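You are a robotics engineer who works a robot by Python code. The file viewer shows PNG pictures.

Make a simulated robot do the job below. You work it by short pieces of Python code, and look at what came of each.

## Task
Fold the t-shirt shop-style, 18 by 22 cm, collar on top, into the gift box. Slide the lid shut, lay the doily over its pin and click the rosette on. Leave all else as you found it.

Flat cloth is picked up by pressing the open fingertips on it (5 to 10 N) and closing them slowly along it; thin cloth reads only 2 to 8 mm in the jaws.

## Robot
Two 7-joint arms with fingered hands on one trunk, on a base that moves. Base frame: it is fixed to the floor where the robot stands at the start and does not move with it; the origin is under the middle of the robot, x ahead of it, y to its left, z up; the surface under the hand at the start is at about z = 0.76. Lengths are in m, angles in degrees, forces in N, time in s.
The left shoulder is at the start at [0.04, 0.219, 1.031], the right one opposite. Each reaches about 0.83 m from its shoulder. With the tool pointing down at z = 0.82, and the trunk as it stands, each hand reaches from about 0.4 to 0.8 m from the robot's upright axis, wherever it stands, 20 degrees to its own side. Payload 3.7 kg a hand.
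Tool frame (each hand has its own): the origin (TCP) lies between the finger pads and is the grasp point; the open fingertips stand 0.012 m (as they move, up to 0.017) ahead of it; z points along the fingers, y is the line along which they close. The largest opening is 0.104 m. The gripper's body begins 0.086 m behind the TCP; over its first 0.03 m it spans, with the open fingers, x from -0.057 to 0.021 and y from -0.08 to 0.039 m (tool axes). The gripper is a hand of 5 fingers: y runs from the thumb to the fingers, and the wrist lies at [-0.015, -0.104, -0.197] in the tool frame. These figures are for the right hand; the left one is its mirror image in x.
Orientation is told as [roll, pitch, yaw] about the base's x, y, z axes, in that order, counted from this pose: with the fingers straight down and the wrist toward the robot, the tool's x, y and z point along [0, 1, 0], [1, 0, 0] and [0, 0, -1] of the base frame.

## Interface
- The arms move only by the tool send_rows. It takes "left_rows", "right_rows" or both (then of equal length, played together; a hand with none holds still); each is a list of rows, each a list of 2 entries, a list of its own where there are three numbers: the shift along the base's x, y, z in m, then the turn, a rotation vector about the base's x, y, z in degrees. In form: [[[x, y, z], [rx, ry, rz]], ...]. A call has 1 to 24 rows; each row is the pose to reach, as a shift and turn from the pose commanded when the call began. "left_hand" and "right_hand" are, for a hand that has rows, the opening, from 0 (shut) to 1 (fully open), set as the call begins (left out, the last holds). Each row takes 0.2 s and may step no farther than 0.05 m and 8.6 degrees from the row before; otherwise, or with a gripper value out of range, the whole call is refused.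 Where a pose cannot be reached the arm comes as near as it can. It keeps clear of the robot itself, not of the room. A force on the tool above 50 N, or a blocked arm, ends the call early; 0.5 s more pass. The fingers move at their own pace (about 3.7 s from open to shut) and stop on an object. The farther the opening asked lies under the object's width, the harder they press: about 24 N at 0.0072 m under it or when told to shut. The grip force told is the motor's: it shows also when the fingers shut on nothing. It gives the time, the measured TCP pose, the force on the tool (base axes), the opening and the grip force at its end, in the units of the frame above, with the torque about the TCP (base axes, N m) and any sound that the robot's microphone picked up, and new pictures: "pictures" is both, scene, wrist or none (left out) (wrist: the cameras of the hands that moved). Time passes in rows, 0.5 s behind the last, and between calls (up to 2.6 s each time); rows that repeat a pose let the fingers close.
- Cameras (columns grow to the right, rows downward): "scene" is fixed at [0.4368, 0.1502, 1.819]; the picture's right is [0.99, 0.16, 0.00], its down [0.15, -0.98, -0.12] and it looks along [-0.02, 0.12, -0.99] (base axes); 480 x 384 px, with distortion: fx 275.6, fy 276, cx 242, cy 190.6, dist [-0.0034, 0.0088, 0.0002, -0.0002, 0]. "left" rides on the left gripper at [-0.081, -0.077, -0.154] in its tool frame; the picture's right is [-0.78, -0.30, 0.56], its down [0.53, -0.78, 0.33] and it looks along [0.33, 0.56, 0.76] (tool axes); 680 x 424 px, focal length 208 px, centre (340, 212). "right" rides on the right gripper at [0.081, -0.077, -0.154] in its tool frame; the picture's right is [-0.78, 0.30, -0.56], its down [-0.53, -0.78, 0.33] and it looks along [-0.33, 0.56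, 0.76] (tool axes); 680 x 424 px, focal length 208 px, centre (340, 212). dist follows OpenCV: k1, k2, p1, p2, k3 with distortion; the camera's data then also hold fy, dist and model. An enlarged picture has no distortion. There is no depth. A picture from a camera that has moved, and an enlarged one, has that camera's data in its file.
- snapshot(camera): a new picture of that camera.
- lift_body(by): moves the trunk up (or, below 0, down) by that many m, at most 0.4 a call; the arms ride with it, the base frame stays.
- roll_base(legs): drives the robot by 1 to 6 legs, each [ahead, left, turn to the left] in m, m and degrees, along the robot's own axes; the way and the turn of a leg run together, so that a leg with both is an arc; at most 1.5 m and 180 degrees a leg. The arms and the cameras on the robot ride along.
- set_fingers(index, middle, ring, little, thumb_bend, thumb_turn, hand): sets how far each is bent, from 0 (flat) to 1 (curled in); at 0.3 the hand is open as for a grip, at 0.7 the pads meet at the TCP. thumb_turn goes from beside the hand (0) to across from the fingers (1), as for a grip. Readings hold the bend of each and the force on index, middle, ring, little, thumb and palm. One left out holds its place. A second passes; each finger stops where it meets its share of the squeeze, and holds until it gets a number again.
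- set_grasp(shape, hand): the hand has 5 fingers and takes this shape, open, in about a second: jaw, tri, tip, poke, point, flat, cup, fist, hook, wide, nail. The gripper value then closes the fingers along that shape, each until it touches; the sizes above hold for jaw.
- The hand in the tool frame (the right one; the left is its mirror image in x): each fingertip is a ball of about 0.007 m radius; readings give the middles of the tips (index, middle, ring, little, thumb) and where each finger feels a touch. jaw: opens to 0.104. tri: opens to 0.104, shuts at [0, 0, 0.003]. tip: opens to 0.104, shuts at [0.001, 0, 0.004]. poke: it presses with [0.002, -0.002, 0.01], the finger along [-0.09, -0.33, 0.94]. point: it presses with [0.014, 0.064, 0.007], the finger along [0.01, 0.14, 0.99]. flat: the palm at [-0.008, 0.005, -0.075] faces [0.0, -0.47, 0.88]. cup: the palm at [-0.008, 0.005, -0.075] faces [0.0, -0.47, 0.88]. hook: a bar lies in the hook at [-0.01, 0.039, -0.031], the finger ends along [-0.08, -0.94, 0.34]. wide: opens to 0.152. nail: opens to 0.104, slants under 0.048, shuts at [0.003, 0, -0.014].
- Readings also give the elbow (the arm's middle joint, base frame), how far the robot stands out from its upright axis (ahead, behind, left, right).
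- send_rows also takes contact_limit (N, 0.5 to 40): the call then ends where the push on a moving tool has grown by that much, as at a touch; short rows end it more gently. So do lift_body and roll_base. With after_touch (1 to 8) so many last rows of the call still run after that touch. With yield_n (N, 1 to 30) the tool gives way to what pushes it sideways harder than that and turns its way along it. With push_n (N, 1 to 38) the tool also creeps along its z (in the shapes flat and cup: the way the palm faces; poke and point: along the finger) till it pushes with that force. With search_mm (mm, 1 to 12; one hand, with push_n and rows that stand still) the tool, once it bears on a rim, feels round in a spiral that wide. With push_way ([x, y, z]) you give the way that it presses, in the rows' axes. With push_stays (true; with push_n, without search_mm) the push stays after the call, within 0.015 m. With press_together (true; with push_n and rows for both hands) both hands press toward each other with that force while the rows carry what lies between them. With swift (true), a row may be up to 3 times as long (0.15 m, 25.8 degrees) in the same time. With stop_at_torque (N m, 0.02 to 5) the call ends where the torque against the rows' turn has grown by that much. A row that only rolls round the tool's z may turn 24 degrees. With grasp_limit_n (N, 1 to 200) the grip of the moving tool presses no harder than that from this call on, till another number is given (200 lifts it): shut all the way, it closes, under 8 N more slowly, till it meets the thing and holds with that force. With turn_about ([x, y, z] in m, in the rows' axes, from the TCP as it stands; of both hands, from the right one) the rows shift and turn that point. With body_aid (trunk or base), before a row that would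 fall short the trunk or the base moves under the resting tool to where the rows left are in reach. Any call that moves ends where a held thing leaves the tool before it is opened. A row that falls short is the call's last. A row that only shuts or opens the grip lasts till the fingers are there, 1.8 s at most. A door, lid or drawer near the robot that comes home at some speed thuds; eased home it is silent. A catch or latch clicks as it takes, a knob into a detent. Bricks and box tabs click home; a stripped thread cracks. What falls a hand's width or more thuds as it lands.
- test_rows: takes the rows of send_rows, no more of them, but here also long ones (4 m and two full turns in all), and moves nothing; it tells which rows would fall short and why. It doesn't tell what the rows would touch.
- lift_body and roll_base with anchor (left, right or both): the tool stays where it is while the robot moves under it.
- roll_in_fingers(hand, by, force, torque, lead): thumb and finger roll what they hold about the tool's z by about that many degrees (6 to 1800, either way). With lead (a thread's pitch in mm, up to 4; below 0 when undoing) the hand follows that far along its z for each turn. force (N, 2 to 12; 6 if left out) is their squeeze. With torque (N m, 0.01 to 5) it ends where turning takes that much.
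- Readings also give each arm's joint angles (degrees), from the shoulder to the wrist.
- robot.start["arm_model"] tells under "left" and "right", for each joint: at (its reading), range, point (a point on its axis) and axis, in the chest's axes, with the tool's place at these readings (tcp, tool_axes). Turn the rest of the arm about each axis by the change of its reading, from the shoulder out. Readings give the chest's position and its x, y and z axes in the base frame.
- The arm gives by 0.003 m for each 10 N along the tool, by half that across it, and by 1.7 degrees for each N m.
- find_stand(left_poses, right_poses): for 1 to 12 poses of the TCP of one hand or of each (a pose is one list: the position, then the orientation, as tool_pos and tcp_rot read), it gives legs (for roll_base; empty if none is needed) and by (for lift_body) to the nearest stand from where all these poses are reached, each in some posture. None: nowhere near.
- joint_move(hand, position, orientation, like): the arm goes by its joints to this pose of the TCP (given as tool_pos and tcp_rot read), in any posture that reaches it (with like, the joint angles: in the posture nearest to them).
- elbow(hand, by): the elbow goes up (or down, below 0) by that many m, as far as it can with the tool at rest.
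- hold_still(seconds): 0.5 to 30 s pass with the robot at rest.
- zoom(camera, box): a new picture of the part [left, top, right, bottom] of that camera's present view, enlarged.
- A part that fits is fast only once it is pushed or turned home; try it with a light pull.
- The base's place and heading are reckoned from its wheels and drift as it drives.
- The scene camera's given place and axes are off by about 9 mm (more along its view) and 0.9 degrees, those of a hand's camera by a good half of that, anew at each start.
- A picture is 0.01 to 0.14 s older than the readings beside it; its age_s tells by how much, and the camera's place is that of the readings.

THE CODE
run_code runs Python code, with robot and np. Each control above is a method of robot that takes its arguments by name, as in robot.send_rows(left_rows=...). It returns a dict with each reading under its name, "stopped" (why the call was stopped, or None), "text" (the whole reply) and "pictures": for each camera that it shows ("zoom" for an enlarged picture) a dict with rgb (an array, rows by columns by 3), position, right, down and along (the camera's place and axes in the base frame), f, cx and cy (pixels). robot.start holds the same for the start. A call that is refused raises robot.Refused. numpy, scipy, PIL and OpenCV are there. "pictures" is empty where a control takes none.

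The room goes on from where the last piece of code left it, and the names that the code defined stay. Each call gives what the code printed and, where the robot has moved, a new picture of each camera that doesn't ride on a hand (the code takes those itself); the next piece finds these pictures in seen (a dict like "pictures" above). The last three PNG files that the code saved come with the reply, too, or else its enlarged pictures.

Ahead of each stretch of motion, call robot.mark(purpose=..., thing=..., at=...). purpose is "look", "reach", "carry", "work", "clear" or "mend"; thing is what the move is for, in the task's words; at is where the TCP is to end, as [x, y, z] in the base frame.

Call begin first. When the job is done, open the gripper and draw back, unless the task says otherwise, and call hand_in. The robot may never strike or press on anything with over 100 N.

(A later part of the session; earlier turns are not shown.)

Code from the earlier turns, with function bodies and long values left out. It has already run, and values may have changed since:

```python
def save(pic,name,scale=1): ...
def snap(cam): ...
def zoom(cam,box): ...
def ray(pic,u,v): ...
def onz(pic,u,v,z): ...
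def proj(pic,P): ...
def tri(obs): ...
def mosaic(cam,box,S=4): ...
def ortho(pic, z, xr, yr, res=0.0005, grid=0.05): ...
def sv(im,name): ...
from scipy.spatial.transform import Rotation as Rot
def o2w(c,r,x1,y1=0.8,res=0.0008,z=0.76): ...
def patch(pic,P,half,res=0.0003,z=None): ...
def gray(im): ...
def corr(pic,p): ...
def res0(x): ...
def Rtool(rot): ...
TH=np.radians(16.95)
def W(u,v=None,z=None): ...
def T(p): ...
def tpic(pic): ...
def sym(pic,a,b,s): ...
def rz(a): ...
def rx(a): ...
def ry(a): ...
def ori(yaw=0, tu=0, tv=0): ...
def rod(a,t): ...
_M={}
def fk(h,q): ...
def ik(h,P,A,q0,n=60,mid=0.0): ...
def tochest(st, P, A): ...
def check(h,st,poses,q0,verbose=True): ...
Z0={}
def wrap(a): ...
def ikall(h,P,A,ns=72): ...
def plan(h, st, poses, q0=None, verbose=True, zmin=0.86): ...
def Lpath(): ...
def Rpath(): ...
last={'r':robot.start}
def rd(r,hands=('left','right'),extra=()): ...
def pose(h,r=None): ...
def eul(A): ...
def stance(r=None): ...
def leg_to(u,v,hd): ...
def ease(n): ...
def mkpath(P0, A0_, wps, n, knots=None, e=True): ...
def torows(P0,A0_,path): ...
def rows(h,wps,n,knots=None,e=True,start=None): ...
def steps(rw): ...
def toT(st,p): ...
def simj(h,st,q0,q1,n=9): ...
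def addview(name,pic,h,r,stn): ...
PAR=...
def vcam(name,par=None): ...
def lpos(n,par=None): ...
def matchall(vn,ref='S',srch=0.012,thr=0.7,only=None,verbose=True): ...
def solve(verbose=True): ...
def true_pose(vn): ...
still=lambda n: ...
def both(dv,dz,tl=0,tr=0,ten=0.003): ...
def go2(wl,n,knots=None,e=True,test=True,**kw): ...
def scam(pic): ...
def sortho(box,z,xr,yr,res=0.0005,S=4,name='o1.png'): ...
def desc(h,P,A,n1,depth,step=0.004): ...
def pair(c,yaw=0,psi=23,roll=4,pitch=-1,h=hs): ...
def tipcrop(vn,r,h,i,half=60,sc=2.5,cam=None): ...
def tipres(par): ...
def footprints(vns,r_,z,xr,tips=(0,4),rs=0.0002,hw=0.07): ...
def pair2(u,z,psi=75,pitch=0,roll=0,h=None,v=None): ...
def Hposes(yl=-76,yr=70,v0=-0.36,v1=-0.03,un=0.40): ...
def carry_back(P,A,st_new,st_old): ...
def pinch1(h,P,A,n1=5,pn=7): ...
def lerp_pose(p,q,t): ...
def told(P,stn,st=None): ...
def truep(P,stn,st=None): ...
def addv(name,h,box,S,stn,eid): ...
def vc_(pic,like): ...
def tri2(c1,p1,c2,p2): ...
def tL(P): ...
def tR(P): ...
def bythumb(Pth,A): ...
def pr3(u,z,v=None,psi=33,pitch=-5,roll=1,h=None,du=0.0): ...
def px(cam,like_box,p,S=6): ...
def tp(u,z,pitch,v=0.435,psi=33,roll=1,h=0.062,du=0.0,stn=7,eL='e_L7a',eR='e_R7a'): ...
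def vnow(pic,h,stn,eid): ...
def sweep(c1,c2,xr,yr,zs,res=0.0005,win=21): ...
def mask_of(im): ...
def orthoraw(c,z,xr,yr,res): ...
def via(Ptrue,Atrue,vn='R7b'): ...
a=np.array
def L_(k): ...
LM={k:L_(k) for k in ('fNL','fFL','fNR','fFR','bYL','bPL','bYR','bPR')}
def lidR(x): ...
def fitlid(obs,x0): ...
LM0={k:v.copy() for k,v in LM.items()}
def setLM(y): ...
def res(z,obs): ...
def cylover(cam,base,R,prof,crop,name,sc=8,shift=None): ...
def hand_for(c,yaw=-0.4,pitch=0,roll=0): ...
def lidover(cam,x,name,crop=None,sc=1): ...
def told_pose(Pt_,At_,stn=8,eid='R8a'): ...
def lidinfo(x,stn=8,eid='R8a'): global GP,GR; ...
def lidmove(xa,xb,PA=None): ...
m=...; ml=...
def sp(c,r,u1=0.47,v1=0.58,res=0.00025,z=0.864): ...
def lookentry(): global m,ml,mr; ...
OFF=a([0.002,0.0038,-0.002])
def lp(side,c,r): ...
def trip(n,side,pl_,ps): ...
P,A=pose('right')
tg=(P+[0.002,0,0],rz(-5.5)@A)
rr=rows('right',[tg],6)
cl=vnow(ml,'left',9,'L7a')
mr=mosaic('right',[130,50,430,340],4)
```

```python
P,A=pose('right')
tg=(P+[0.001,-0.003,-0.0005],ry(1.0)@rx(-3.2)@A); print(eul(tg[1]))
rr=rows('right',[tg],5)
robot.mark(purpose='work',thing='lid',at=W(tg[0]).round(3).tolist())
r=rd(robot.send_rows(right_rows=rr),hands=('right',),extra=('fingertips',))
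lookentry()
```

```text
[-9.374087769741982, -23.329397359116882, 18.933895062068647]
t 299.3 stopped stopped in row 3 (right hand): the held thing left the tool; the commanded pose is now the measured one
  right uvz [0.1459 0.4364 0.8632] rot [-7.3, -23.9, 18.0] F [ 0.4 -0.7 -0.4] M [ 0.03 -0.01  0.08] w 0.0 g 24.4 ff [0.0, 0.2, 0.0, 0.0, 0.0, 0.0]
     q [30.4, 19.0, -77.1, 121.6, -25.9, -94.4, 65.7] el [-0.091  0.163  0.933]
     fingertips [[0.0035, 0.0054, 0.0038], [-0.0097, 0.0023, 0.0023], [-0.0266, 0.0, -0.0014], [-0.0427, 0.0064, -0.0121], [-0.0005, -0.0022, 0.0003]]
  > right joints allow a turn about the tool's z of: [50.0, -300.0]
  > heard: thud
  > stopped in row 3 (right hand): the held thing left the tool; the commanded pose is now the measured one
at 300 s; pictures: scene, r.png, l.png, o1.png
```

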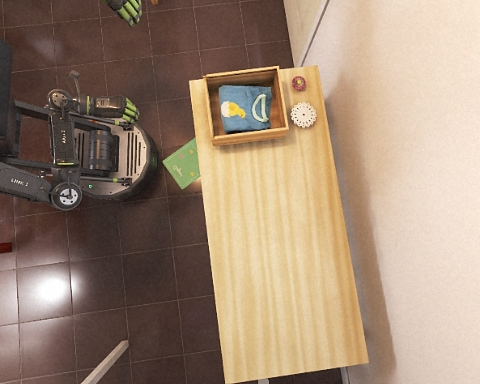

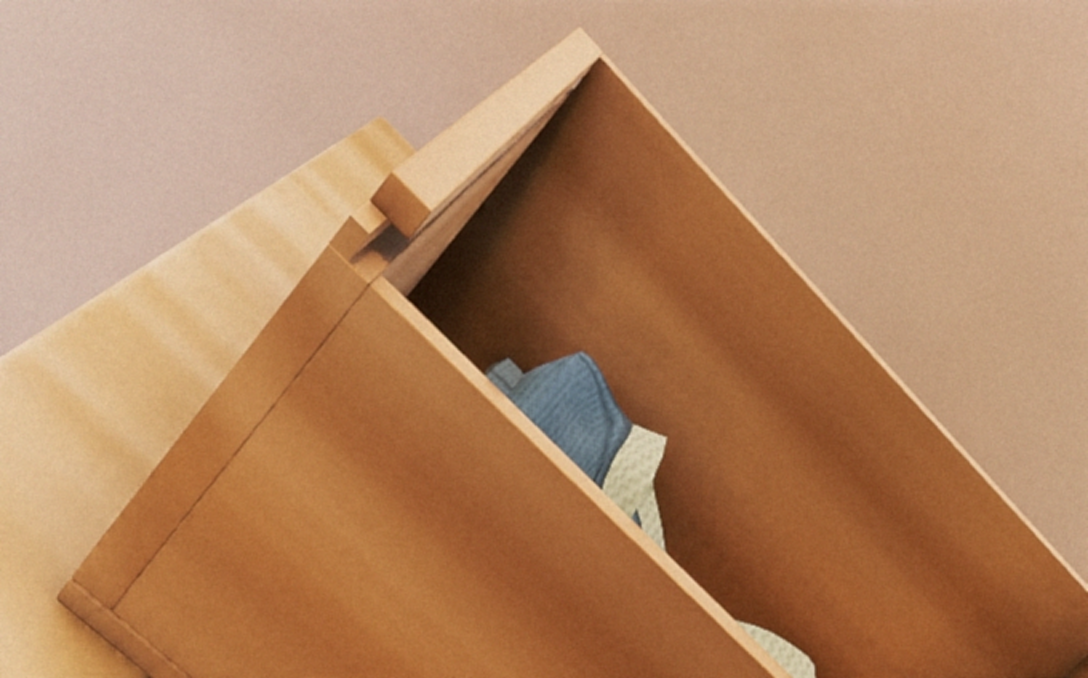

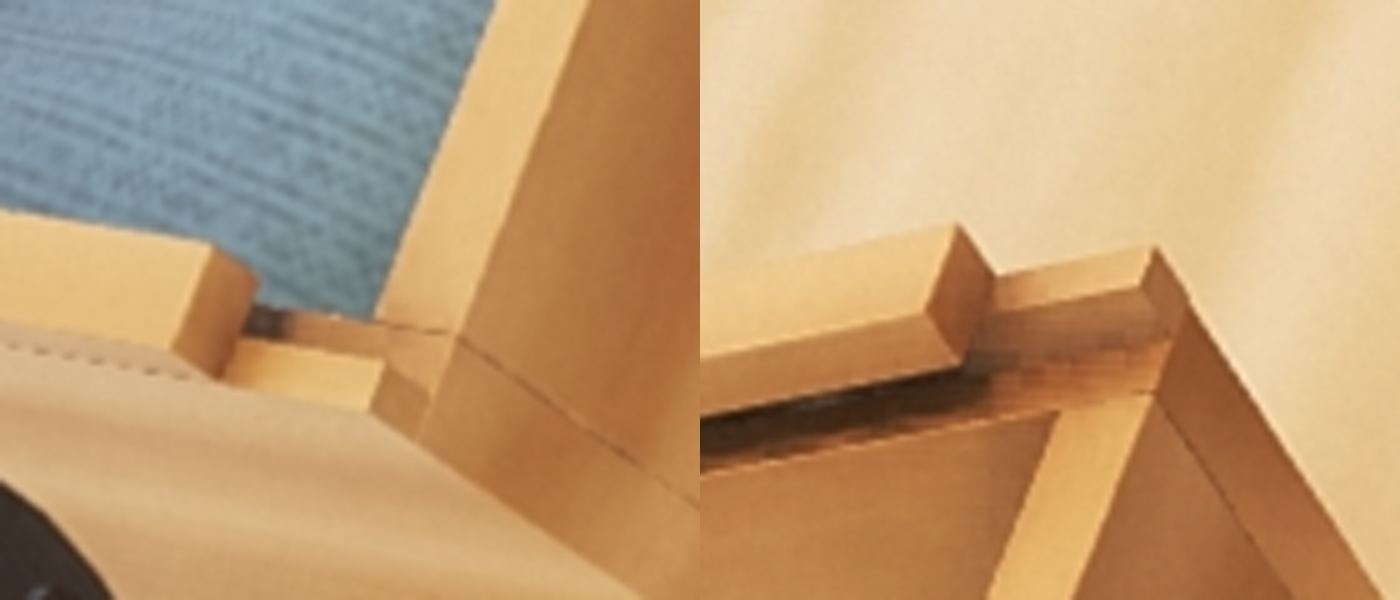

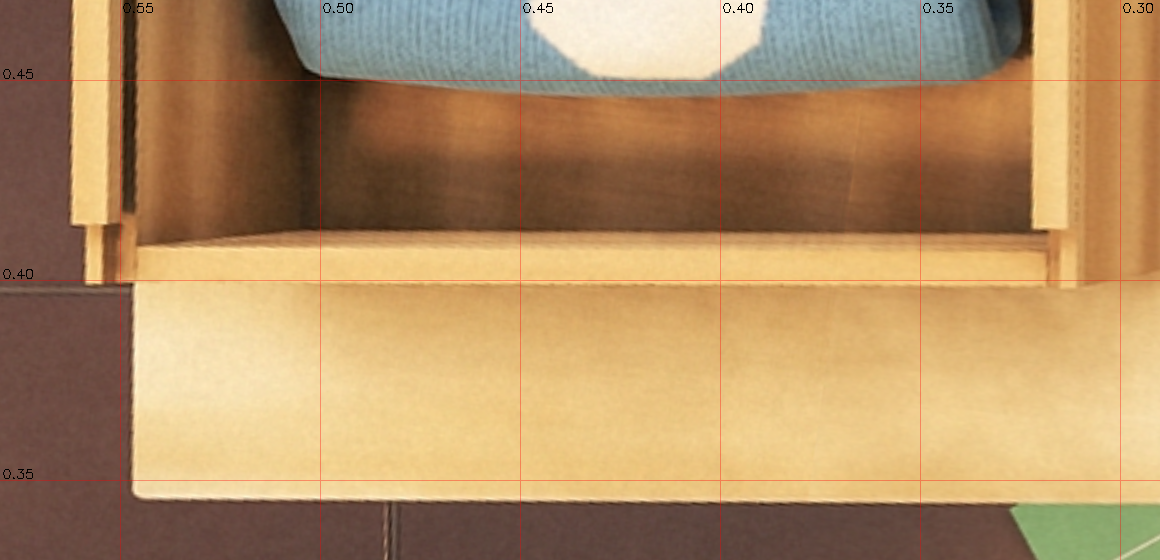

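```python
print(last['r']['text'][-900:])
m=sortho([110,100,230,220],0.005,(-0.3,0.4),(0.1,0.85),res=0.001,S=4)
pr=snap('right'); save(pr,'r.png',1.5)
pl=snap('left'); save(pl,'l.png',1.5)
```

```text
0.6, -0.5, -0.4]
right_moment: [0.03, 0.0, 0.08]
right_width: 0.0
right_gripper_force: 24.4
right_shape: jaw
right_bend: [0.7, 0.72, 0.72, 0.71, 0.7, 1.0]
right_finger forces: [0.0, 0.2, 0.0, 0.0, 0.0, 0.0]
right_fingertips: [[0.0035, 0.0054, 0.0038], [-0.0097, 0.0023, 0.0023], [-0.0266, 0.0, -0.0014], [-0.0427, 0.0064, -0.0121], [-0.0005, -0.0022, 0.0003]]
right_joint angles: [30.4, 19.0, -77.1, 121.6, -25.9, -94.4, 65.7]
right_elbow: [-0.135, 0.1291, 0.9328]
right joints allow a turn about the tool's z of: [50.0, -300.0]
trunk travel left (down, up): [-0.432, 0.04]
robot x, y, heading: [-0.3855, 0.3943, 10.2]
stands out: [0.5, 0.32, 0.58, 0.36]
chest position: [-0.3832, 0.395, 1.1945]
chest axes: [[0.9839, 0.179, -0.0015], [-0.179, 0.9839, -0.0015], [0.0012, 0.0017, 1.0]]
heard: thud
stopped in row 3 (right hand): the held thing left the tool; the commanded pose is now the measured one
at 300 s; pictures: o1.png, r.png, l.png
```

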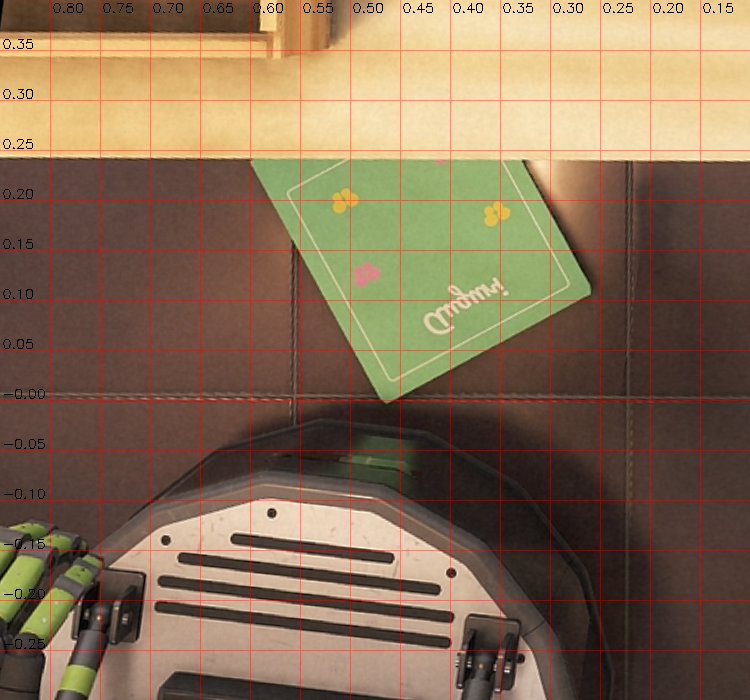

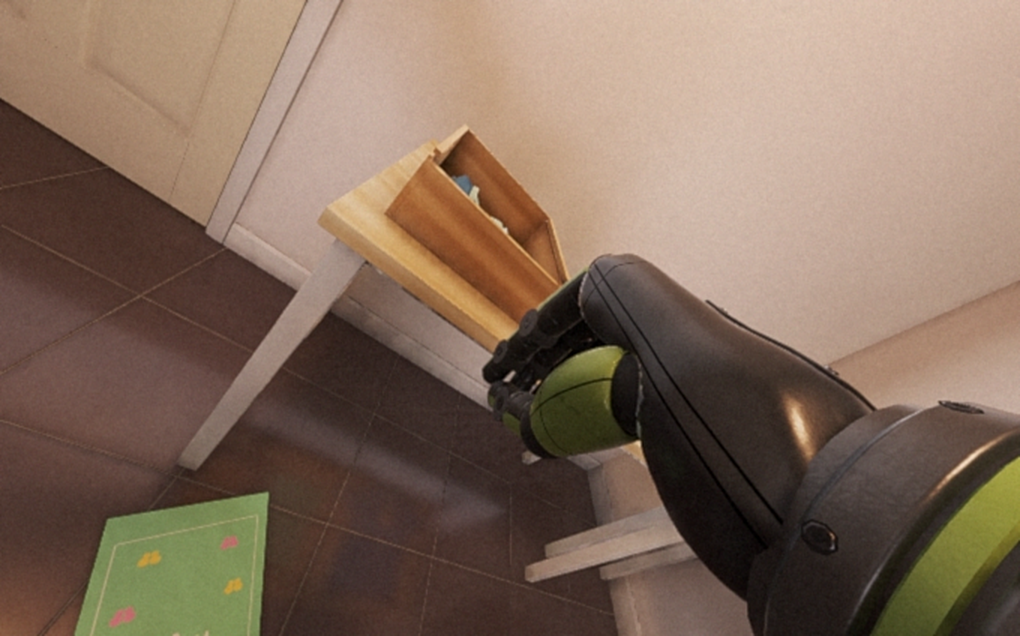

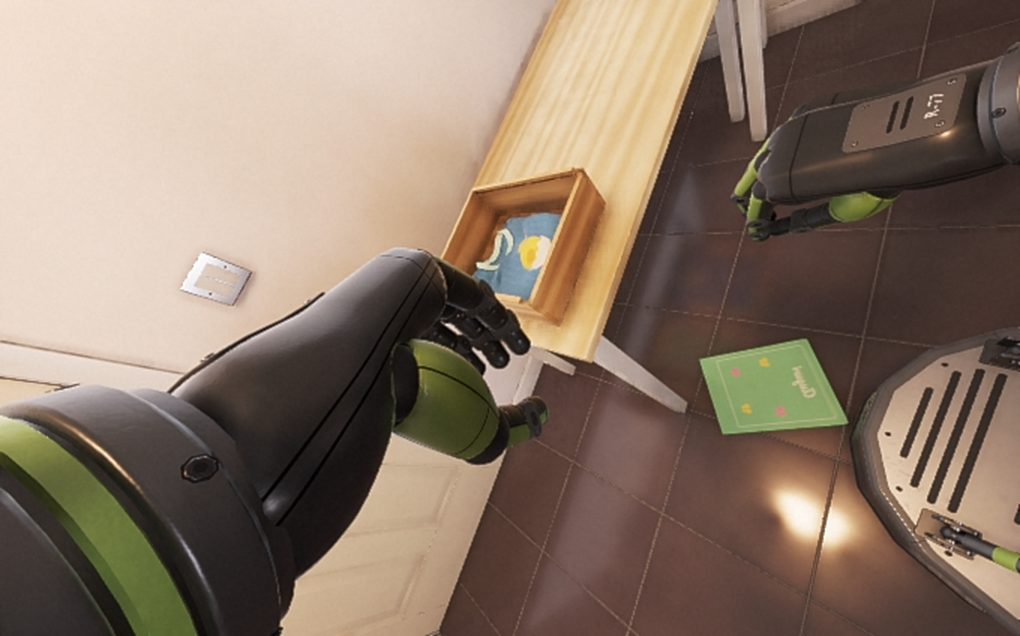

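```python
ml=mosaic('left',[455,205,575,300],6); print(ml['rgb'].shape); sv(ml['rgb'],'l.png')
mr=mosaic('right',[30,300,200,424],4); print(mr['rgb'].shape); sv(mr['rgb'],'r.png')
print(Z0['right'][0],Z0['left'][0]); print(_M['right'][5])
```

```text
(849, 1352, 3)
(496, 680, 3)
[ 0.0394 -0.2213  0.0001] [0.0394 0.217  0.0011]
[[ -66.  170.]
 [ -23.  147.]
 [-147.  147.]
 [   2.  144.]
 [-164.  164.]
 [-115.  115.]
 [-172.  172.]]
at 300 s; pictures: l.png, r.png
```

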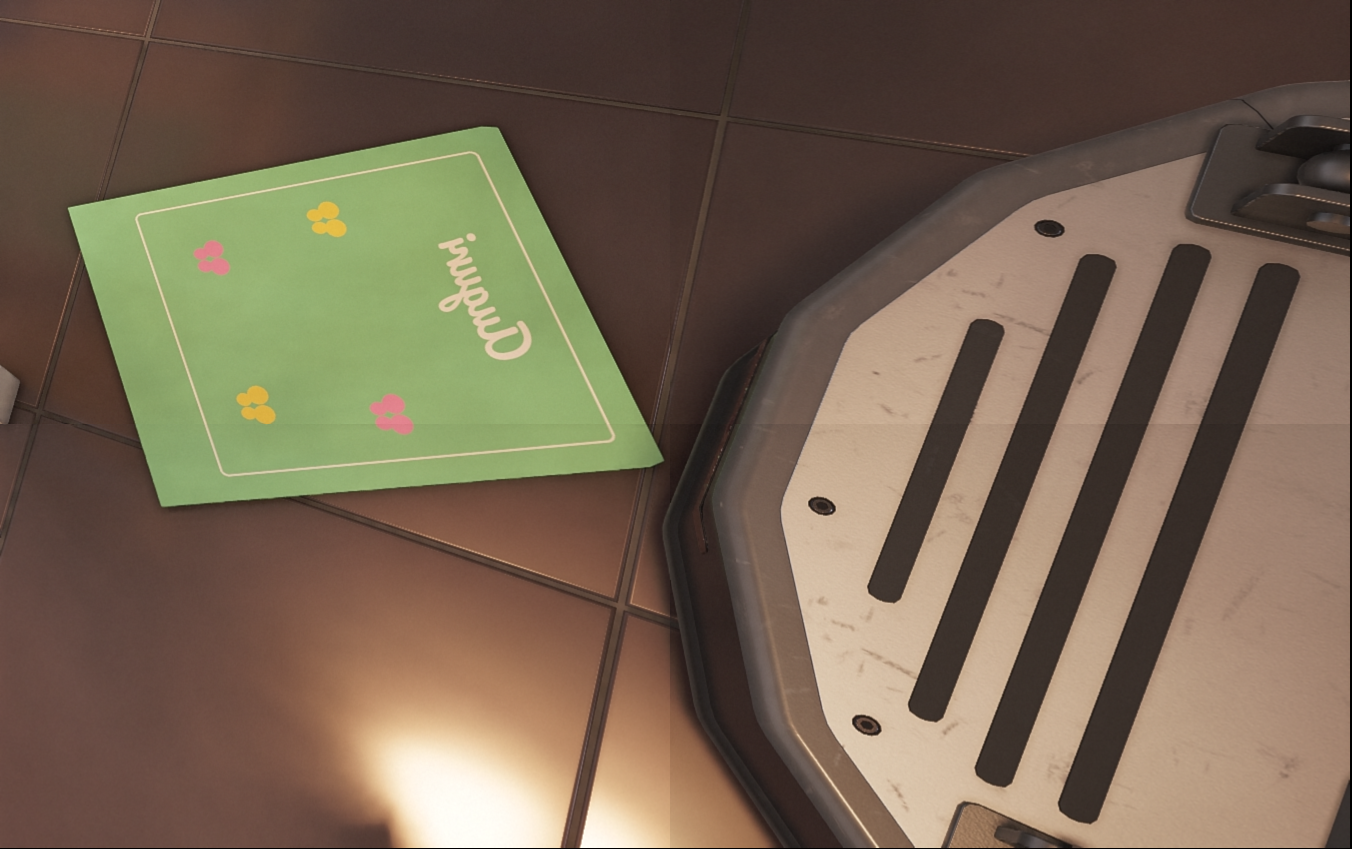

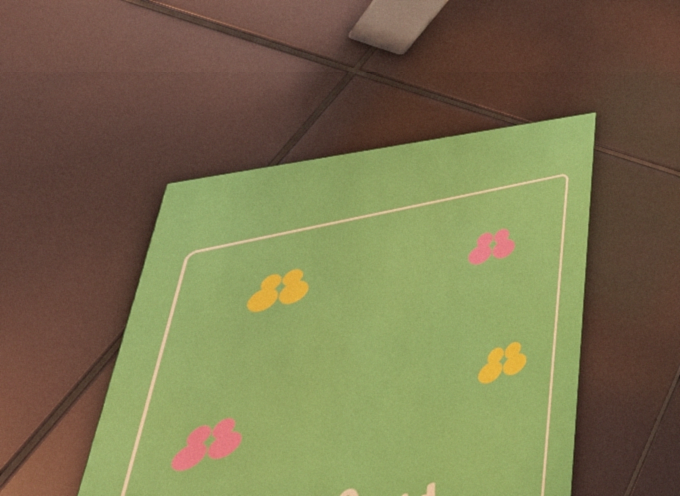

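```python
LMf={k:v.copy() for k,v in LM.items()}
for k in ('fNL','fFL','fNR','fFR','bYL','bPL','bYR','bPR'): LM[k]=LM0[k]+[0.0136,0,0]
LM['NL']=a([-0.139,0.1187,0]);LM['NR']=a([-0.139,-0.1187,0]);LM['FL']=a([0.139,0.1157,0]);LM['FR']=a([0.139,-0.1157,0])
PAR['d10']=np.zeros(3)
cl=vnow(ml,'left',10,'L7a'); cr=vnow(mr,'right',10,'R8a')
oL=dict(NL=(162,506),NR=(68,208),FL=(664,461),FR=(498,128),fNL=(225,474),fNR=(137,216),fFL=(612,438),fFR=(476,154),bYL=(253,405),bPR=(210,258),bPL=(390,414),bYR=(325,219))
oR=dict(NL=(168,184),NR=(596,113),fNL=(190,255),fNR=(566,177),bYL=(280,287),bPR=(492,244),bPL=(209,441),bYR=(503,361))
for nm,ob in (('L',[(cl,oL,1)]),('R',[(cr,oR,1)]),('LR',[(cl,oL,1),(cr,oR,1)])):
    xf,f=fitlid(ob,[0.18,0.43,0.017,180,0,-152]); print(nm,np.round(xf,4),np.round(f,1))
for c_,o in ((cl,oL),(cr,oR)): print({k:np.round(onz(c_,*p,0.019 if k[0]=='N' else 0.0145)[:2],3) for k,p in o.items() if k in('NL','NR','FL','FR')})
print('leg foot',np.round(onz(cr,403,54,0),3),np.round(onz(cr,349,38,0),3))
print('base skirt',[np.round(onz(cl,*p,z),3) for p in [(664,527)] for z in (0.02,0.1)],stance())
# finger joints in the tool frame
S,E,Wc,wt,Az,sg=Z0['left']; w=Wc-E
print([(q,round(float(np.linalg.norm(ry(-q)@w+E-S)),4)) for q in (2,10,15,20,25,30,35,40,50,60)], wt)
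hl=mosaic('left',[255,155,375,315],6); hr=mosaic('right',[300,160,420,310],6)
sv(np.hstack([hl['rgb'][:1000,:760],hr['rgb'][:1000,:760]]),'r.png')
```

```text
L [   0.1873    0.431     0.0099  179.6331    1.1675 -150.7778] [-2.  -1.5 -0.2 -0.3 -1.4 -2.1 -0.6 -0.2 -2.   0.4 -1.2 -0.8  1.5  1.4 -2.1 -2.   2.6  1.1  1.9  1.7  0.1  0.9  3.2  1.6]
R [   0.1842    0.4202    0.0121  180.7205   -1.8731 -150.9038] [ 1.7  0.1 -1.5 -0.  -0.9 -1.6  1.2 -2.5 -1.8  2.2 -0.9  1.6  0.8 -0.7  1.1  0.9]
LR [   0.1884    0.4239   -0.0083  182.7217    1.2177 -151.098 ] [ 1.9 -8.9  4.3 -5.7 -7.8 -7.2  0.9 -3.4  0.8 -6.3  2.8 -5.8 -3.4 -3.5 -0.7 -5.3  5.  -4.4  5.3 -2.9  0.2 -4.3  5.5 -2.4 -0.9 -2.8 -6.  -2.8 -4.8 -4.8 -4.8
 -4.9 -7.8 -1.  -8.2 -0.8 -6.3 -6.  -8.9 -2. ]
{'NL': array([0.249, 0.603]), 'NR': array([0.365, 0.397]), 'FL': array([0.009, 0.466]), 'FR': array([0.122, 0.265])}
{'NL': array([0.244, 0.592]), 'NR': array([0.36 , 0.385])}
leg foot [0.362 0.533 0.   ] [0.36  0.571 0.   ]
base skirt [array([0.004, 0.507, 0.02 ]), array([0.01 , 0.518, 0.1  ])] (np.float64(-0.25139647475423554), np.float64(0.4895580174822418), np.float64(-6.6390042109510095), np.float64(1.1945))
[(2, 0.6106), (10, 0.6111), (15, 0.61), (20, 0.6077), (25, 0.6042), (30, 0.5996), (35, 0.5938), (40, 0.5869), (50, 0.5698), (60, 0.5484)] [ 0.015  -0.1044 -0.1973]
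at 300 s; pictures: r.png
```

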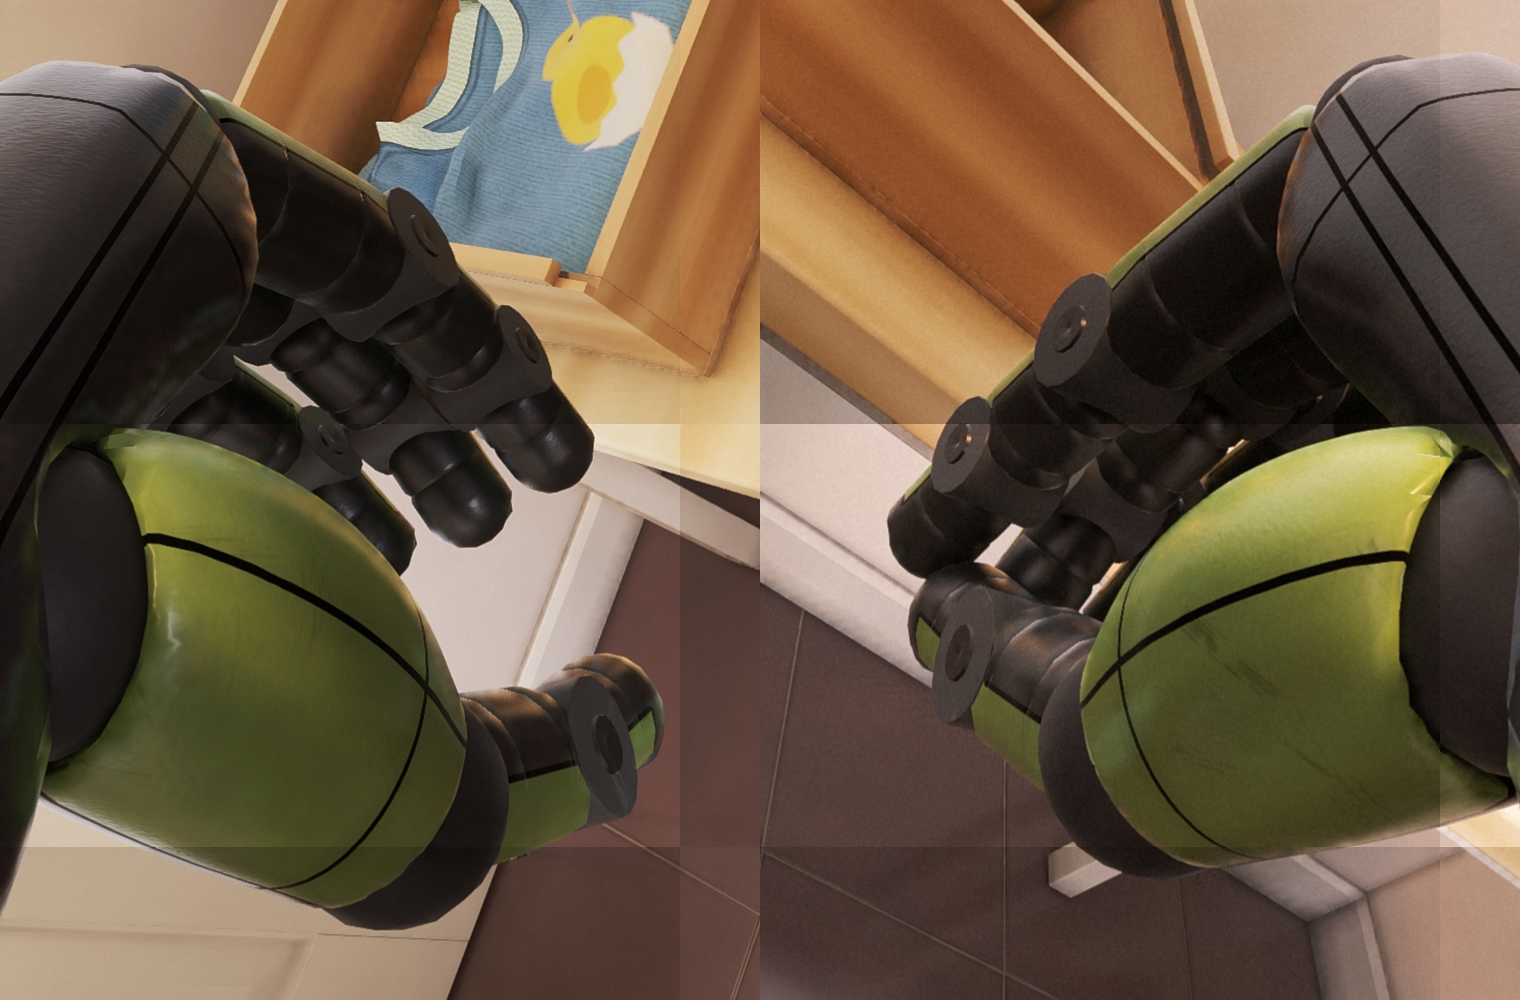

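```python
def intool(pic,h,px,py,xp):
    c=tpic(pic); P,A=pose(h); he=PAR[h]; c=corr(c,np.r_[A@he[:3],A@he[3:]])
    o,d=ray(c,px,py); o=A.T@(o-P); d=A.T@d; return o+d*(xp-o[0])/d[0]
for n,p,xp in [('PIP',(428,235),-0.0155),('DIP',(527,347),-0.0145),('tip',(552,450),-0.006),('thIP',(607,745),-0.009),('thTip',(618,700),0.0),('thMP',(455,790),-0.005)]: print('L',n,np.round(intool(hl,'left',*p,xp),4))
for n,p,xp in [('PIP',(309,328),0.0155),('DIP',(196,443),0.0145),('tip',(170,535),0.006),('thIP',(198,655),0.009)]: print('R',n,np.round(intool(hr,'right',*p,xp),4))
sc=snap('scene'); save(sc,'o1.png',2.5)
```

```text
L PIP [-0.0155  0.0396 -0.0307]
L DIP [-0.0145  0.0286 -0.0098]
L tip [-0.006   0.0195  0.0043]
L thIP [-0.009  -0.0326 -0.019 ]
L thTip [ 0.     -0.0193  0.0076]
L thMP [-0.005  -0.038  -0.0469]
R PIP [ 0.0155  0.0204 -0.0322]
R DIP [ 0.0145  0.0101 -0.009 ]
R tip [0.006  0.0036 0.0071]
R thIP [ 0.009  -0.0208 -0.0196]
at 300 s; pictures: o1.png
```

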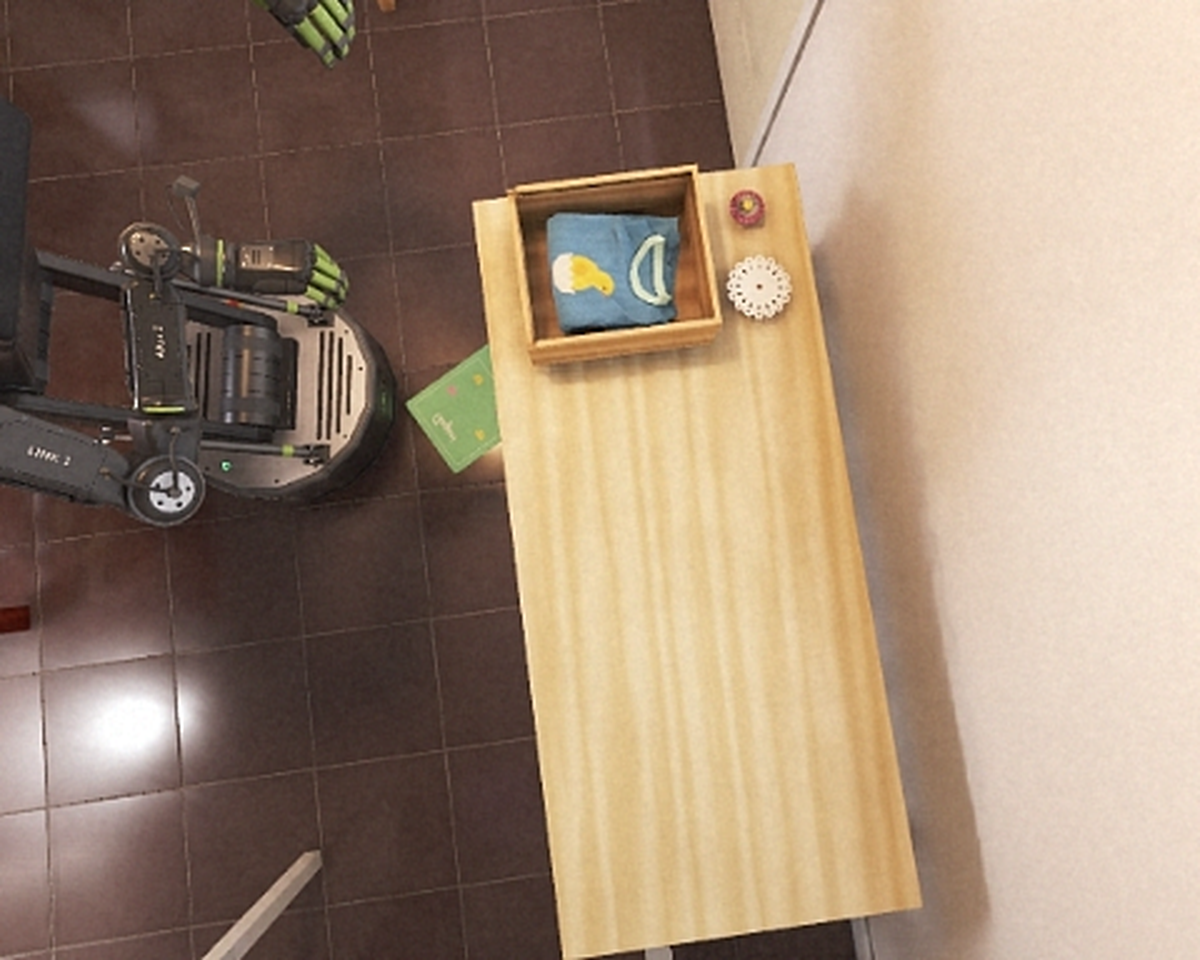

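```python
cs=scam(sc)
for n,p in [('red',(28,618)),('white',(312,858)),('orange',(385,8))]: print(n,np.round(onz(cs,p[0]/2.5,p[1]/2.5,0),2))
Zu=a([0,0,1.])
def hk(d,s):   # fingers under: tool z along horizontal d, s degrees below level
    d=a([d[0],d[1],0.]);d/=np.linalg.norm(d); s=np.radians(s)
    z=d*np.cos(s)-Zu*np.sin(s); y=-d*np.sin(s)-Zu*np.cos(s); return np.stack([np.cross(y,z),y,z],1)
def tu_(d,s):  # thumb under
    d=a([d[0],d[1],0.]);d/=np.linalg.norm(d); s=np.radians(s)
    z=d*np.cos(s)-Zu*np.sin(s); y=d*np.sin(s)+Zu*np.cos(s); return np.stack([np.cross(y,z),y,z],1)
for stn in [(-0.12,0.435,0,1.10),(-0.12,0.435,0,1.0),(-0.12,0.435,0,1.19)]:
    print(stn)
    plan('left',stn,[(a([u,0.514,0.8525]),tu_((0,-1),t)) for u,t in [(0.26,20),(0.375,20)]],zmin=0.8)
    plan('right',stn,[(a([u,0.356,0.8525]),hk((0,1),t)) for u,t in [(0.26,5),(0.375,5)]],zmin=0.8)
    plan('right',stn,[(a([u,0.356,0.8525]),tu_((0,1),t)) for u,t in [(0.26,20),(0.375,20)]],zmin=0.8)
C=a([0.187,0.428,0]); av=rz(-150.8)@a([1,0,0.]); bv=a([av[1],-av[0],0]); print(av,bv)
def FL_(aa,bb,z): return C+aa*av+bb*bv+[0,0,z]
stF=(-0.275,0.51,-42,0.765)
ch=[(FL_(-0.01,0.17,0.10),hk(-bv,45)),(FL_(-0.01,0.11,0.027),hk(-bv,45)),(FL_(-0.01,0.06,0.12),hk(-bv,45)),(FL_(-0.01,-0.04,0.2),hk(-bv,60)),(FL_(-0.01,-0.11,0.19),hk(-bv,85))]
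plan('left',stF,ch,zmin=0)
```

```text
red [-1.04  0.04  0.  ]
white [-0.36 -0.66  0.  ]
orange [0.07 1.62 0.  ]
(-0.12, 0.435, 0, 1.1)
l [0.26  0.514 0.852] [ 42  53 -75  90   5  64  52] mg 51 el [0.06 0.89 0.95] wr_ch [ 0.4   0.3  -0.28]
l [0.375 0.514 0.852] [ 52  36 -75  58   3  77  61] mg 38 el [0.14 0.82 0.94] wr_ch [ 0.51  0.3  -0.28]
r [0.26  0.356 0.852] [ 53  61 -71 117 -76  49 -51] mg 26 el [ 0.06 -0.06  1.  ] wr_ch [ 0.36 -0.27 -0.13]
r [0.375 0.356 0.852] [ 61  47 -70  90 -68  60 -63] mg 54 el [ 0.12 -0.    0.99] wr_ch [ 0.48 -0.27 -0.13]
r [0.26  0.356 0.852] [ 42  52 -75  90   5  63  52] mg 52 el [ 0.06 -0.02  0.95] wr_ch [ 0.4  -0.3  -0.28]
r [0.375 0.356 0.852] [ 52  35 -75  58   3  76  61] mg 38 el [0.14 0.05 0.94] wr_ch [ 0.51 -0.3  -0.28]
(-0.12, 0.435, 0, 1.0)
l [0.26  0.514 0.852] [ 50  60 -73 104   9  55  60] mg 39 el [0.06 0.92 0.89] wr_ch [ 0.4   0.3  -0.18]
l [0.375 0.514 0.852] [ 59  44 -73  74   4  66  70] mg 48 el [0.13 0.86 0.88] wr_ch [ 0.51  0.3  -0.18]
r [0.26  0.356 0.852] [ 70  64 -71 122 -67  56 -42] mg 21 el [ 0.07 -0.06  0.95] wr_ch [ 0.36 -0.27 -0.03]
r [0.375 0.356 0.852] [ 73  49 -70  95 -64  65 -53] mg 49 el [ 0.13 -0.01  0.94] wr_ch [ 0.48 -0.27 -0.03]
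r [0.26  0.356 0.852] [ 50  60 -73 104   9  54  60] mg 39 el [ 0.06 -0.05  0.89] wr_ch [ 0.4  -0.3  -0.18]
r [0.375 0.356 0.852] [ 59  44 -73  75   4  66  70] mg 49 el [0.13 0.01 0.88] wr_ch [ 0.51 -0.3  -0.18]
(-0.12, 0.435, 0, 1.19)
l [0.26  0.514 0.852] [ 37  43 -78  71   3  74  45] mg 40 el [0.07 0.85 1.  ] wr_ch [ 0.4   0.3  -0.37]
l [0.375 0.514 0.852] [ 49  20 -77  25   2  95  55] mg 19 el [0.15 0.74 1.  ] wr_ch [ 0.51  0.3  -0.37]
r [0.26  0.356 0.852] [ 50  57 -81 107 -75  40 -63] mg 36 el [ 0.07 -0.04  1.07] wr_ch [ 0.36 -0.27 -0.22]
r [0.375 0.356 0.852] [ 56  43 -78  80 -64  52 -76] mg 62 el [0.13 0.01 1.06] wr_ch [ 0.48 -0.27 -0.22]
r [0.26  0.356 0.852] [ 37  42 -78  72   3  73  45] mg 41 el [0.07 0.01 1.  ] wr_ch [ 0.4  -0.3  -0.37]
r [0.375 0.356 0.852] [ 49  20 -77  27   2  94  55] mg 21 el [0.15 0.12 0.99] wr_ch [ 0.51 -0.3  -0.37]
[-0.8729 -0.4879  0.    ] [-0.4879  0.8729  0.    ]
left unreachable [0.249 0.337 0.19 ] d 0.6588229761483562
at 300 s; pictures: none, as the robot has not moved
```

```python
ch=[(FL_(-0.01,0.15,0.11),hk(-bv,45)),(FL_(-0.01,0.108,0.026),hk(-bv,45)),(FL_(-0.01,0.04,0.12),hk(-bv,45)),(FL_(-0.01,-0.06,0.21),hk(-bv,55)),(FL_(-0.01,-0.09,0.18),hk(-bv,70))]
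for stF in [(-0.24,0.32,-30,0.765),(-0.24,0.32,-42,0.765),(-0.24,0.32,-55,0.765)]:
    print(stF); o=plan('left',stF,ch,zmin=0); print(o and o[0])
```

```text
(-0.24, 0.32, -30, 0.765)
l [0.123 0.564 0.11 ] [-28  15  19  80  33 -55 120] mg 37 el [-0.16  0.63  0.49] wr_ch [ 0.13  0.41 -0.44]
l [0.143 0.527 0.026] [-12  16   9  51  35 -39 117] mg 38 el [-0.09  0.59  0.46] wr_ch [ 0.16  0.39 -0.53]
l [0.176 0.468 0.12 ] [-17  15   8  81  24 -61 135] mg 36 el [-0.12  0.6   0.47] wr_ch [ 0.22  0.36 -0.43]
l [0.225 0.381 0.21 ] [ -2  10   3  91   9 -91 147] mg 23 el [-0.06  0.53  0.45] wr_ch [ 0.34  0.29 -0.33]
l [0.24  0.354 0.18 ] [ 13   5  -3  69  -3 -96 150] mg 18 el [-0.01  0.47  0.46] wr_ch [ 0.42  0.24 -0.36]
639.7399486546942
(-0.24, 0.32, -42, 0.765)
l [0.123 0.564 0.11 ] [-37   9  31  81  39 -51 117] mg 29 el [-0.15  0.61  0.51] wr_ch [ 0.04  0.43 -0.44]
l [0.143 0.527 0.026] [-21  15  17  52  43 -36 116] mg 38 el [-0.08  0.58  0.48] wr_ch [ 0.08  0.42 -0.53]
l [0.176 0.468 0.12 ] [-28  13  18  84  29 -56 136] mg 35 el [-0.11  0.6   0.49] wr_ch [ 0.14  0.4  -0.43]
l [0.225 0.381 0.21 ] [-12   8  18  98   9 -91 145] mg 24 el [-0.07  0.52  0.46] wr_ch [ 0.27  0.35 -0.33]
l [0.24  0.354 0.18 ] [  3   7  11  79  -3 -98 149] mg 16 el [-0.01  0.46  0.45] wr_ch [ 0.36  0.32 -0.36]
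687.5394244295203
(-0.24, 0.32, -55, 0.765)
l [0.123 0.564 0.11 ] [-41   1  43  78  46 -48 108] mg 23 el [-0.14  0.58  0.52] wr_ch [-0.06  0.43 -0.44]
l [0.143 0.527 0.026] [-28  10  32  50  52 -34 105] mg 32 el [-0.06  0.56  0.48] wr_ch [-0.02  0.42 -0.53]
l [0.176 0.468 0.12 ] [-37   7  30  85  34 -52 133] mg 29 el [-0.1   0.58  0.5 ] wr_ch [ 0.05  0.42 -0.43]
l [0.225 0.381 0.21 ] [-23   6  30 103  15 -88 146] mg 25 el [-0.06  0.53  0.47] wr_ch [ 0.19  0.4  -0.33]
l [0.24  0.354 0.18 ] [ -9  12  20  87   7 -98 154] mg 17 el [0.   0.48 0.46] wr_ch [ 0.28  0.39 -0.36]
745.1268093166984
at 300 s; pictures: none, as the robot has not moved
```

```python
def fk(h,q):
    S,E,Wc,wt,Az,sg=Z0[h]
    R1=Rot.from_euler('YXZ',[-q[0],sg*q[1],sg*q[2]],degrees=True).as_matrix(); R4=R1@ry(-q[3])
    el=S+R1@(E-S); w=el+R4@(Wc-E); A=R4@Rot.from_euler('ZYZ',[sg*q[4],-q[5],sg*q[6]],degrees=True).as_matrix()@Az
    return w-A@wt,A,el,w
def fromchest(st,p,A=None):
    R=rz(st[2]); P=R@p+[st[0],st[1],st[3]]; return P if A is None else (P,R@A)
stF=(-0.24,0.32,-30,0.765); st=stance()
pre=(FL_(-0.01,0.14,0.13),hk(-bv,45))
pc,Ac=tochest(stF,*pre); Pn,An=fromchest(st,pc,Ac); print(Pn,eul(An))
o=plan('left',stF,[pre]+ch[1:],zmin=0); qg=o[1][0]; q0=a(last['r']['left_joint angles'])
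print(fromchest(st,fk('left',q0)[0]),pose('left')[0])
for s_ in np.linspace(0,1,7):
    p,A_,el,w=fk('left',q0+(qg-q0)*s_); print(np.round(fromchest(st,p),2),np.round(fromchest(st,w),2),np.round(fromchest(st,el),2),np.round(fromchest(st,p+A_@a([-0.086,-0.085,-0.165])),2))
```

```text
[-0.0073  0.8511  0.5595] [0.0, 45.0, 159.510995789049]
l [0.127 0.555 0.13 ] [-29  14  20  86  32 -59 122] mg 36 el [-0.17  0.63  0.49] wr_ch [ 0.14  0.41 -0.42]
l [0.143 0.527 0.026] [-12  16   9  51  35 -39 117] mg 38 el [-0.09  0.59  0.46] wr_ch [ 0.16  0.39 -0.53]
l [0.176 0.468 0.12 ] [-17  15   8  81  24 -61 135] mg 36 el [-0.12  0.6   0.47] wr_ch [ 0.22  0.36 -0.43]
l [0.225 0.381 0.21 ] [ -2  10   3  91   9 -91 147] mg 23 el [-0.06  0.53  0.45] wr_ch [ 0.34  0.29 -0.33]
l [0.24  0.354 0.18 ] [ 13   5  -3  69  -3 -96 150] mg 18 el [-0.01  0.47  0.46] wr_ch [ 0.42  0.24 -0.36]
[0.2138 0.6588 1.0528] [0.2143 0.6608 1.0504]
[0.21 0.66 1.05] [0.13 0.74 1.24] [-0.03  0.98  1.17] [0.08 0.65 1.21]
[0.25 0.62 1.03] [0.16 0.73 1.2 ] [-0.01  0.95  1.12] [0.13 0.62 1.2 ]
[0.27 0.6  0.98] [0.19 0.73 1.14] [-0.01  0.92  1.05] [0.19 0.62 1.17]
[0.29 0.61 0.91] [0.19 0.75 1.06] [-0.05  0.89  0.98] [0.24 0.67 1.11]
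[0.27 0.67 0.81] [0.16 0.78 0.96] [-0.12  0.86  0.93] [0.26 0.75 0.99]
[0.18 0.75 0.67] [0.08 0.83 0.85] [-0.21  0.83  0.91] [0.18 0.85 0.85]
[-0.01  0.85  0.56] [-0.07  0.88  0.77] [-0.31  0.8   0.92] [0.   0.95 0.74]
at 300 s; pictures: none, as the robot has not moved
```

```python
P0,A0_=pose('left'); print(eul(A0_),eul(An))
def ypath(P0,A0_,P1,A1,dyaw,n,mid=None,prof=None):
    # turn by dyaw about z, the rest spread evenly
    rest=Rot.from_matrix((rz(dyaw)@A0_).T@A1).as_rotvec()
    w_=np.ones(n); w_[0]=w_[-1]=0.5; s=np.cumsum(w_)/w_.sum() if prof is None else prof
    out=[]
    for t in s:
        te=0.5*t+0.5*(3*t*t-2*t**3)
        p=P0+(P1-P0)*te if mid is None else (1-te)**2*P0+2*te*(1-te)*a(mid)+te*te*P1
        out.append((p,rz(dyaw*t)@A0_@Rot.from_rotvec(rest*t).as_matrix()))
    return out
pth=ypath(P0,A0_,Pn,An,185,24,mid=[0.12,0.82,0.86])
lr=torows(P0,A0_,pth); print(steps(lr)); t=robot.test_rows(left_rows=lr)['text']; print(t)
o=plan('left',st,pth[2::3],q0=q0,zmin=0)
```

```text
[2.8000000000000007, -4.399999999999993, -25.6] [0.0, 45.0, 159.510995789049]
(np.float64(0.031), np.float64(8.4))
every row is in reach
left fingertips at the last pose, as now bent (base frame): [[-0.264, 0.821, 0.543], [-0.269, 0.804, 0.543], [-0.278, 0.791, 0.546], [-0.293, 0.779, 0.553], [-0.239, 0.805, 0.572]]
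l [0.201 0.683 1.023] [ 51  63 -38 129  62 -86  37] mg 14 el [-0.03  0.96  1.11] wr_ch [0.33 0.28 0.03]
l [0.177 0.717 0.973] [ 41  63 -35 132  52 -97  58] mg 12 el [-0.04  0.96  1.09] wr_ch [ 0.32  0.27 -0.01]
l [0.147 0.754 0.909] [  25   64  -30  131   46 -101   78] mg 13 el [-0.08  0.97  1.07] wr_ch [ 0.31  0.29 -0.07]
l [0.112 0.788 0.832] [  5  65 -23 126  43 -95  97] mg 18 el [-0.12  0.98  1.06] wr_ch [ 0.3   0.32 -0.14]
l [0.075 0.815 0.751] [-15  56  -9 117  39 -88 109] mg 26 el [-0.18  0.96  1.02] wr_ch [ 0.28  0.36 -0.22]
l [0.04  0.834 0.671] [-26  43   0 106  36 -78 117] mg 37 el [-0.25  0.93  0.98] wr_ch [ 0.23  0.39 -0.3 ]
l [0.011 0.846 0.601] [-29  24  13  94  32 -69 117] mg 36 el [-0.29  0.85  0.94] wr_ch [ 0.18  0.41 -0.37]
l [-0.007  0.851  0.559] [-29  14  20  86  32 -59 122] mg 36 el [-0.31  0.8   0.92] wr_ch [ 0.14  0.41 -0.42]
at 300 s; pictures: scene
```

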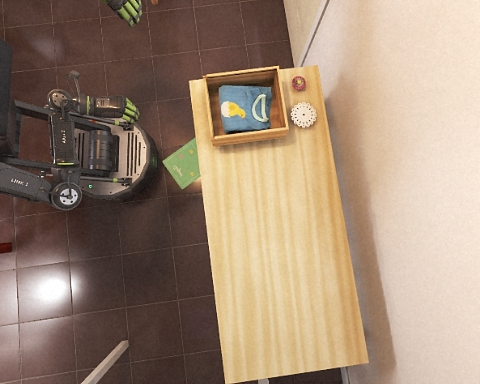

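```python
def legs_via(wps):
    x,y,h0=last['r']['robot x, y, heading']; out=[]; trace=[]
    for u,v,hd in wps:
        d=rz(-h0)@(W(u,v,0)-[x,y,0]); th=np.radians(hd+np.degrees(TH)-h0)
        Mx=lambda t: np.eye(2) if abs(t)<1e-5 else np.array([[np.sin(t),-(1-np.cos(t))],[1-np.cos(t),np.sin(t)]])/t
        k=np.linalg.solve(Mx(th),d[:2]); out.append([float(k[0]),float(k[1]),float(np.degrees(th))])
        for s_ in np.linspace(0,1,11): trace.append(T(a([x,y,0])+rz(h0)@np.r_[Mx(th*s_)@k*s_,0]))
        x,y=W(u,v,0)[:2]; h0=hd+np.degrees(TH)
    return out,a(trace)
lg,tr=legs_via([(-0.285,0.44,-12),(-0.24,0.32,-30)]); print(lg)
dd=[np.hypot(max(abs((p-C)@av)-0.139,0),max(abs((p-C)@bv)-0.119,0)) for p in tr]; print(np.round(dd,3))
robot.mark(purpose='mend',thing='lid',at=W(Pn).round(3).tolist())
r=rd(robot.send_rows(left_rows=lr,left_hand=0.35),hands=('left',))
if r['stopped'] is None and min(dd)>0.257:
    robot.mark(purpose='mend',thing='lid',at=W(pre[0]).round(3).tolist())
    r=rd(robot.roll_base(legs=lg)); print(stance())
    if r['stopped'] is None:
        r=rd(robot.lift_body(by=-0.3)); print(stance()); print(r['text'][-420:])
        pl=snap('left'); save(pl,'l.png',1.5); pr=snap('right'); save(pr,'r.png',1.5)
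```

```text
[[-0.02271765900887235, -0.05399814177256272, -5.25], [0.08536589346343436, -0.09629861736733229, -18.0]]
[0.263 0.265 0.268 0.27  0.273 0.276 0.28  0.283 0.286 0.29  0.294 0.294 0.289 0.285 0.281 0.279 0.278 0.278 0.278 0.28  0.283 0.286]
t 306.6 stopped None
  left uvz [-0.0073  0.85    0.5597] rot [0.2, 45.3, 159.8] F [-0.6 -0.6  0. ] M [ 0.08 -0.08  0.05] w 0.0361 g 0.1 ff [0.0, 0.0, 0.0, 0.0, 0.0, 0.0]
     q [-24.3, 54.0, -32.4, 86.5, 41.2, -31.1, 172.6] el [-0.224  0.958  1.01 ]
  > left joints allow a turn about the tool's z of: [60.0, -100.0]
t 309.2 stopped None
  left uvz [0.1286 0.5579 0.5599] rot [0.2, 45.1, 136.8] F [-0.8 -0.5  0.2] M [ 0.06 -0.11  0.05] w 0.0361 g 0.1 ff [0.1, 0.0, 0.0, 0.0, 0.0, 0.2]
     q [-24.4, 54.0, -32.3, 86.7, 41.0, -31.4, 172.8] el [-0.028  0.742  1.01 ]
  right uvz [0.1074 0.1178 0.8634] rot [-7.2, -23.9, -5.0] F [ 0.3 -0.7 -0.4] M [ 0.02 -0.02  0.07] w 0.0 g 3.2 ff [0.0, 0.1, 0.0, 0.0, 0.1, 0.0]
     q [30.4, 19.1, -77.0, 121.6, -25.8, -94.4, 65.7] el [-0.217 -0.042  0.933]
(np.float64(-0.23754041131171924), np.float64(0.32235508836353), np.float64(-29.653442054347444), np.float64(1.1944))
t 313.3 stopped None
  left uvz [0.1286 0.5585 0.2612] rot [0.2, 45.2, 136.7] F [-0.6 -0.6 -0.2] M [ 0.08 -0.1   0.05] w 0.0361 g 0.1 ff [0.0, 0.0, 0.1, 0.1, 0.0, 0.0]
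     q [-24.6, 54.3, -32.2, 87.1, 41.0, -31.5, 172.9] el [-0.027  0.743  0.711]
  right uvz [0.1069 0.1184 0.5653] rot [-7.2, -24.0, -5.0] F [ 0.1 -0.8 -0.3] M [ 0.04 -0.02  0.1 ] w 0.0 g 2.5 ff [0.0, 0.0, 0.1, 0.0, 0.1, 0.0]
     q [30.4, 19.0, -76.8, 121.7, -25.8, -94.4, 65.5] el [-0.216 -0.041  0.633]
(np.float64(-0.23902079398984447), np.float64(0.3233289811329389), np.float64(-29.647852483671198), np.float64(0.8938))
 [-0.0427, 0.0064, -0.0121], [-0.0002, -0.006, 0.0034]]
right_joint angles: [30.4, 19.0, -76.8, 121.7, -25.8, -94.4, 65.5]
right_elbow: [-0.1952, -0.102, 0.633]
trunk travel left (down, up): [-0.132, 0.34]
robot x, y, heading: [-0.3212, 0.2356, -12.7]
stands out: [0.43, 0.46, 0.54, 0.36]
chest position: [-0.3229, 0.2396, 0.8938]
chest axes: [[0.9755, -0.2198, 0.001], [0.2198, 0.9755, -0.0016], [-0.0006, 0.0017, 1.0]]
at 314 s; pictures: scene, l.png, r.png
```

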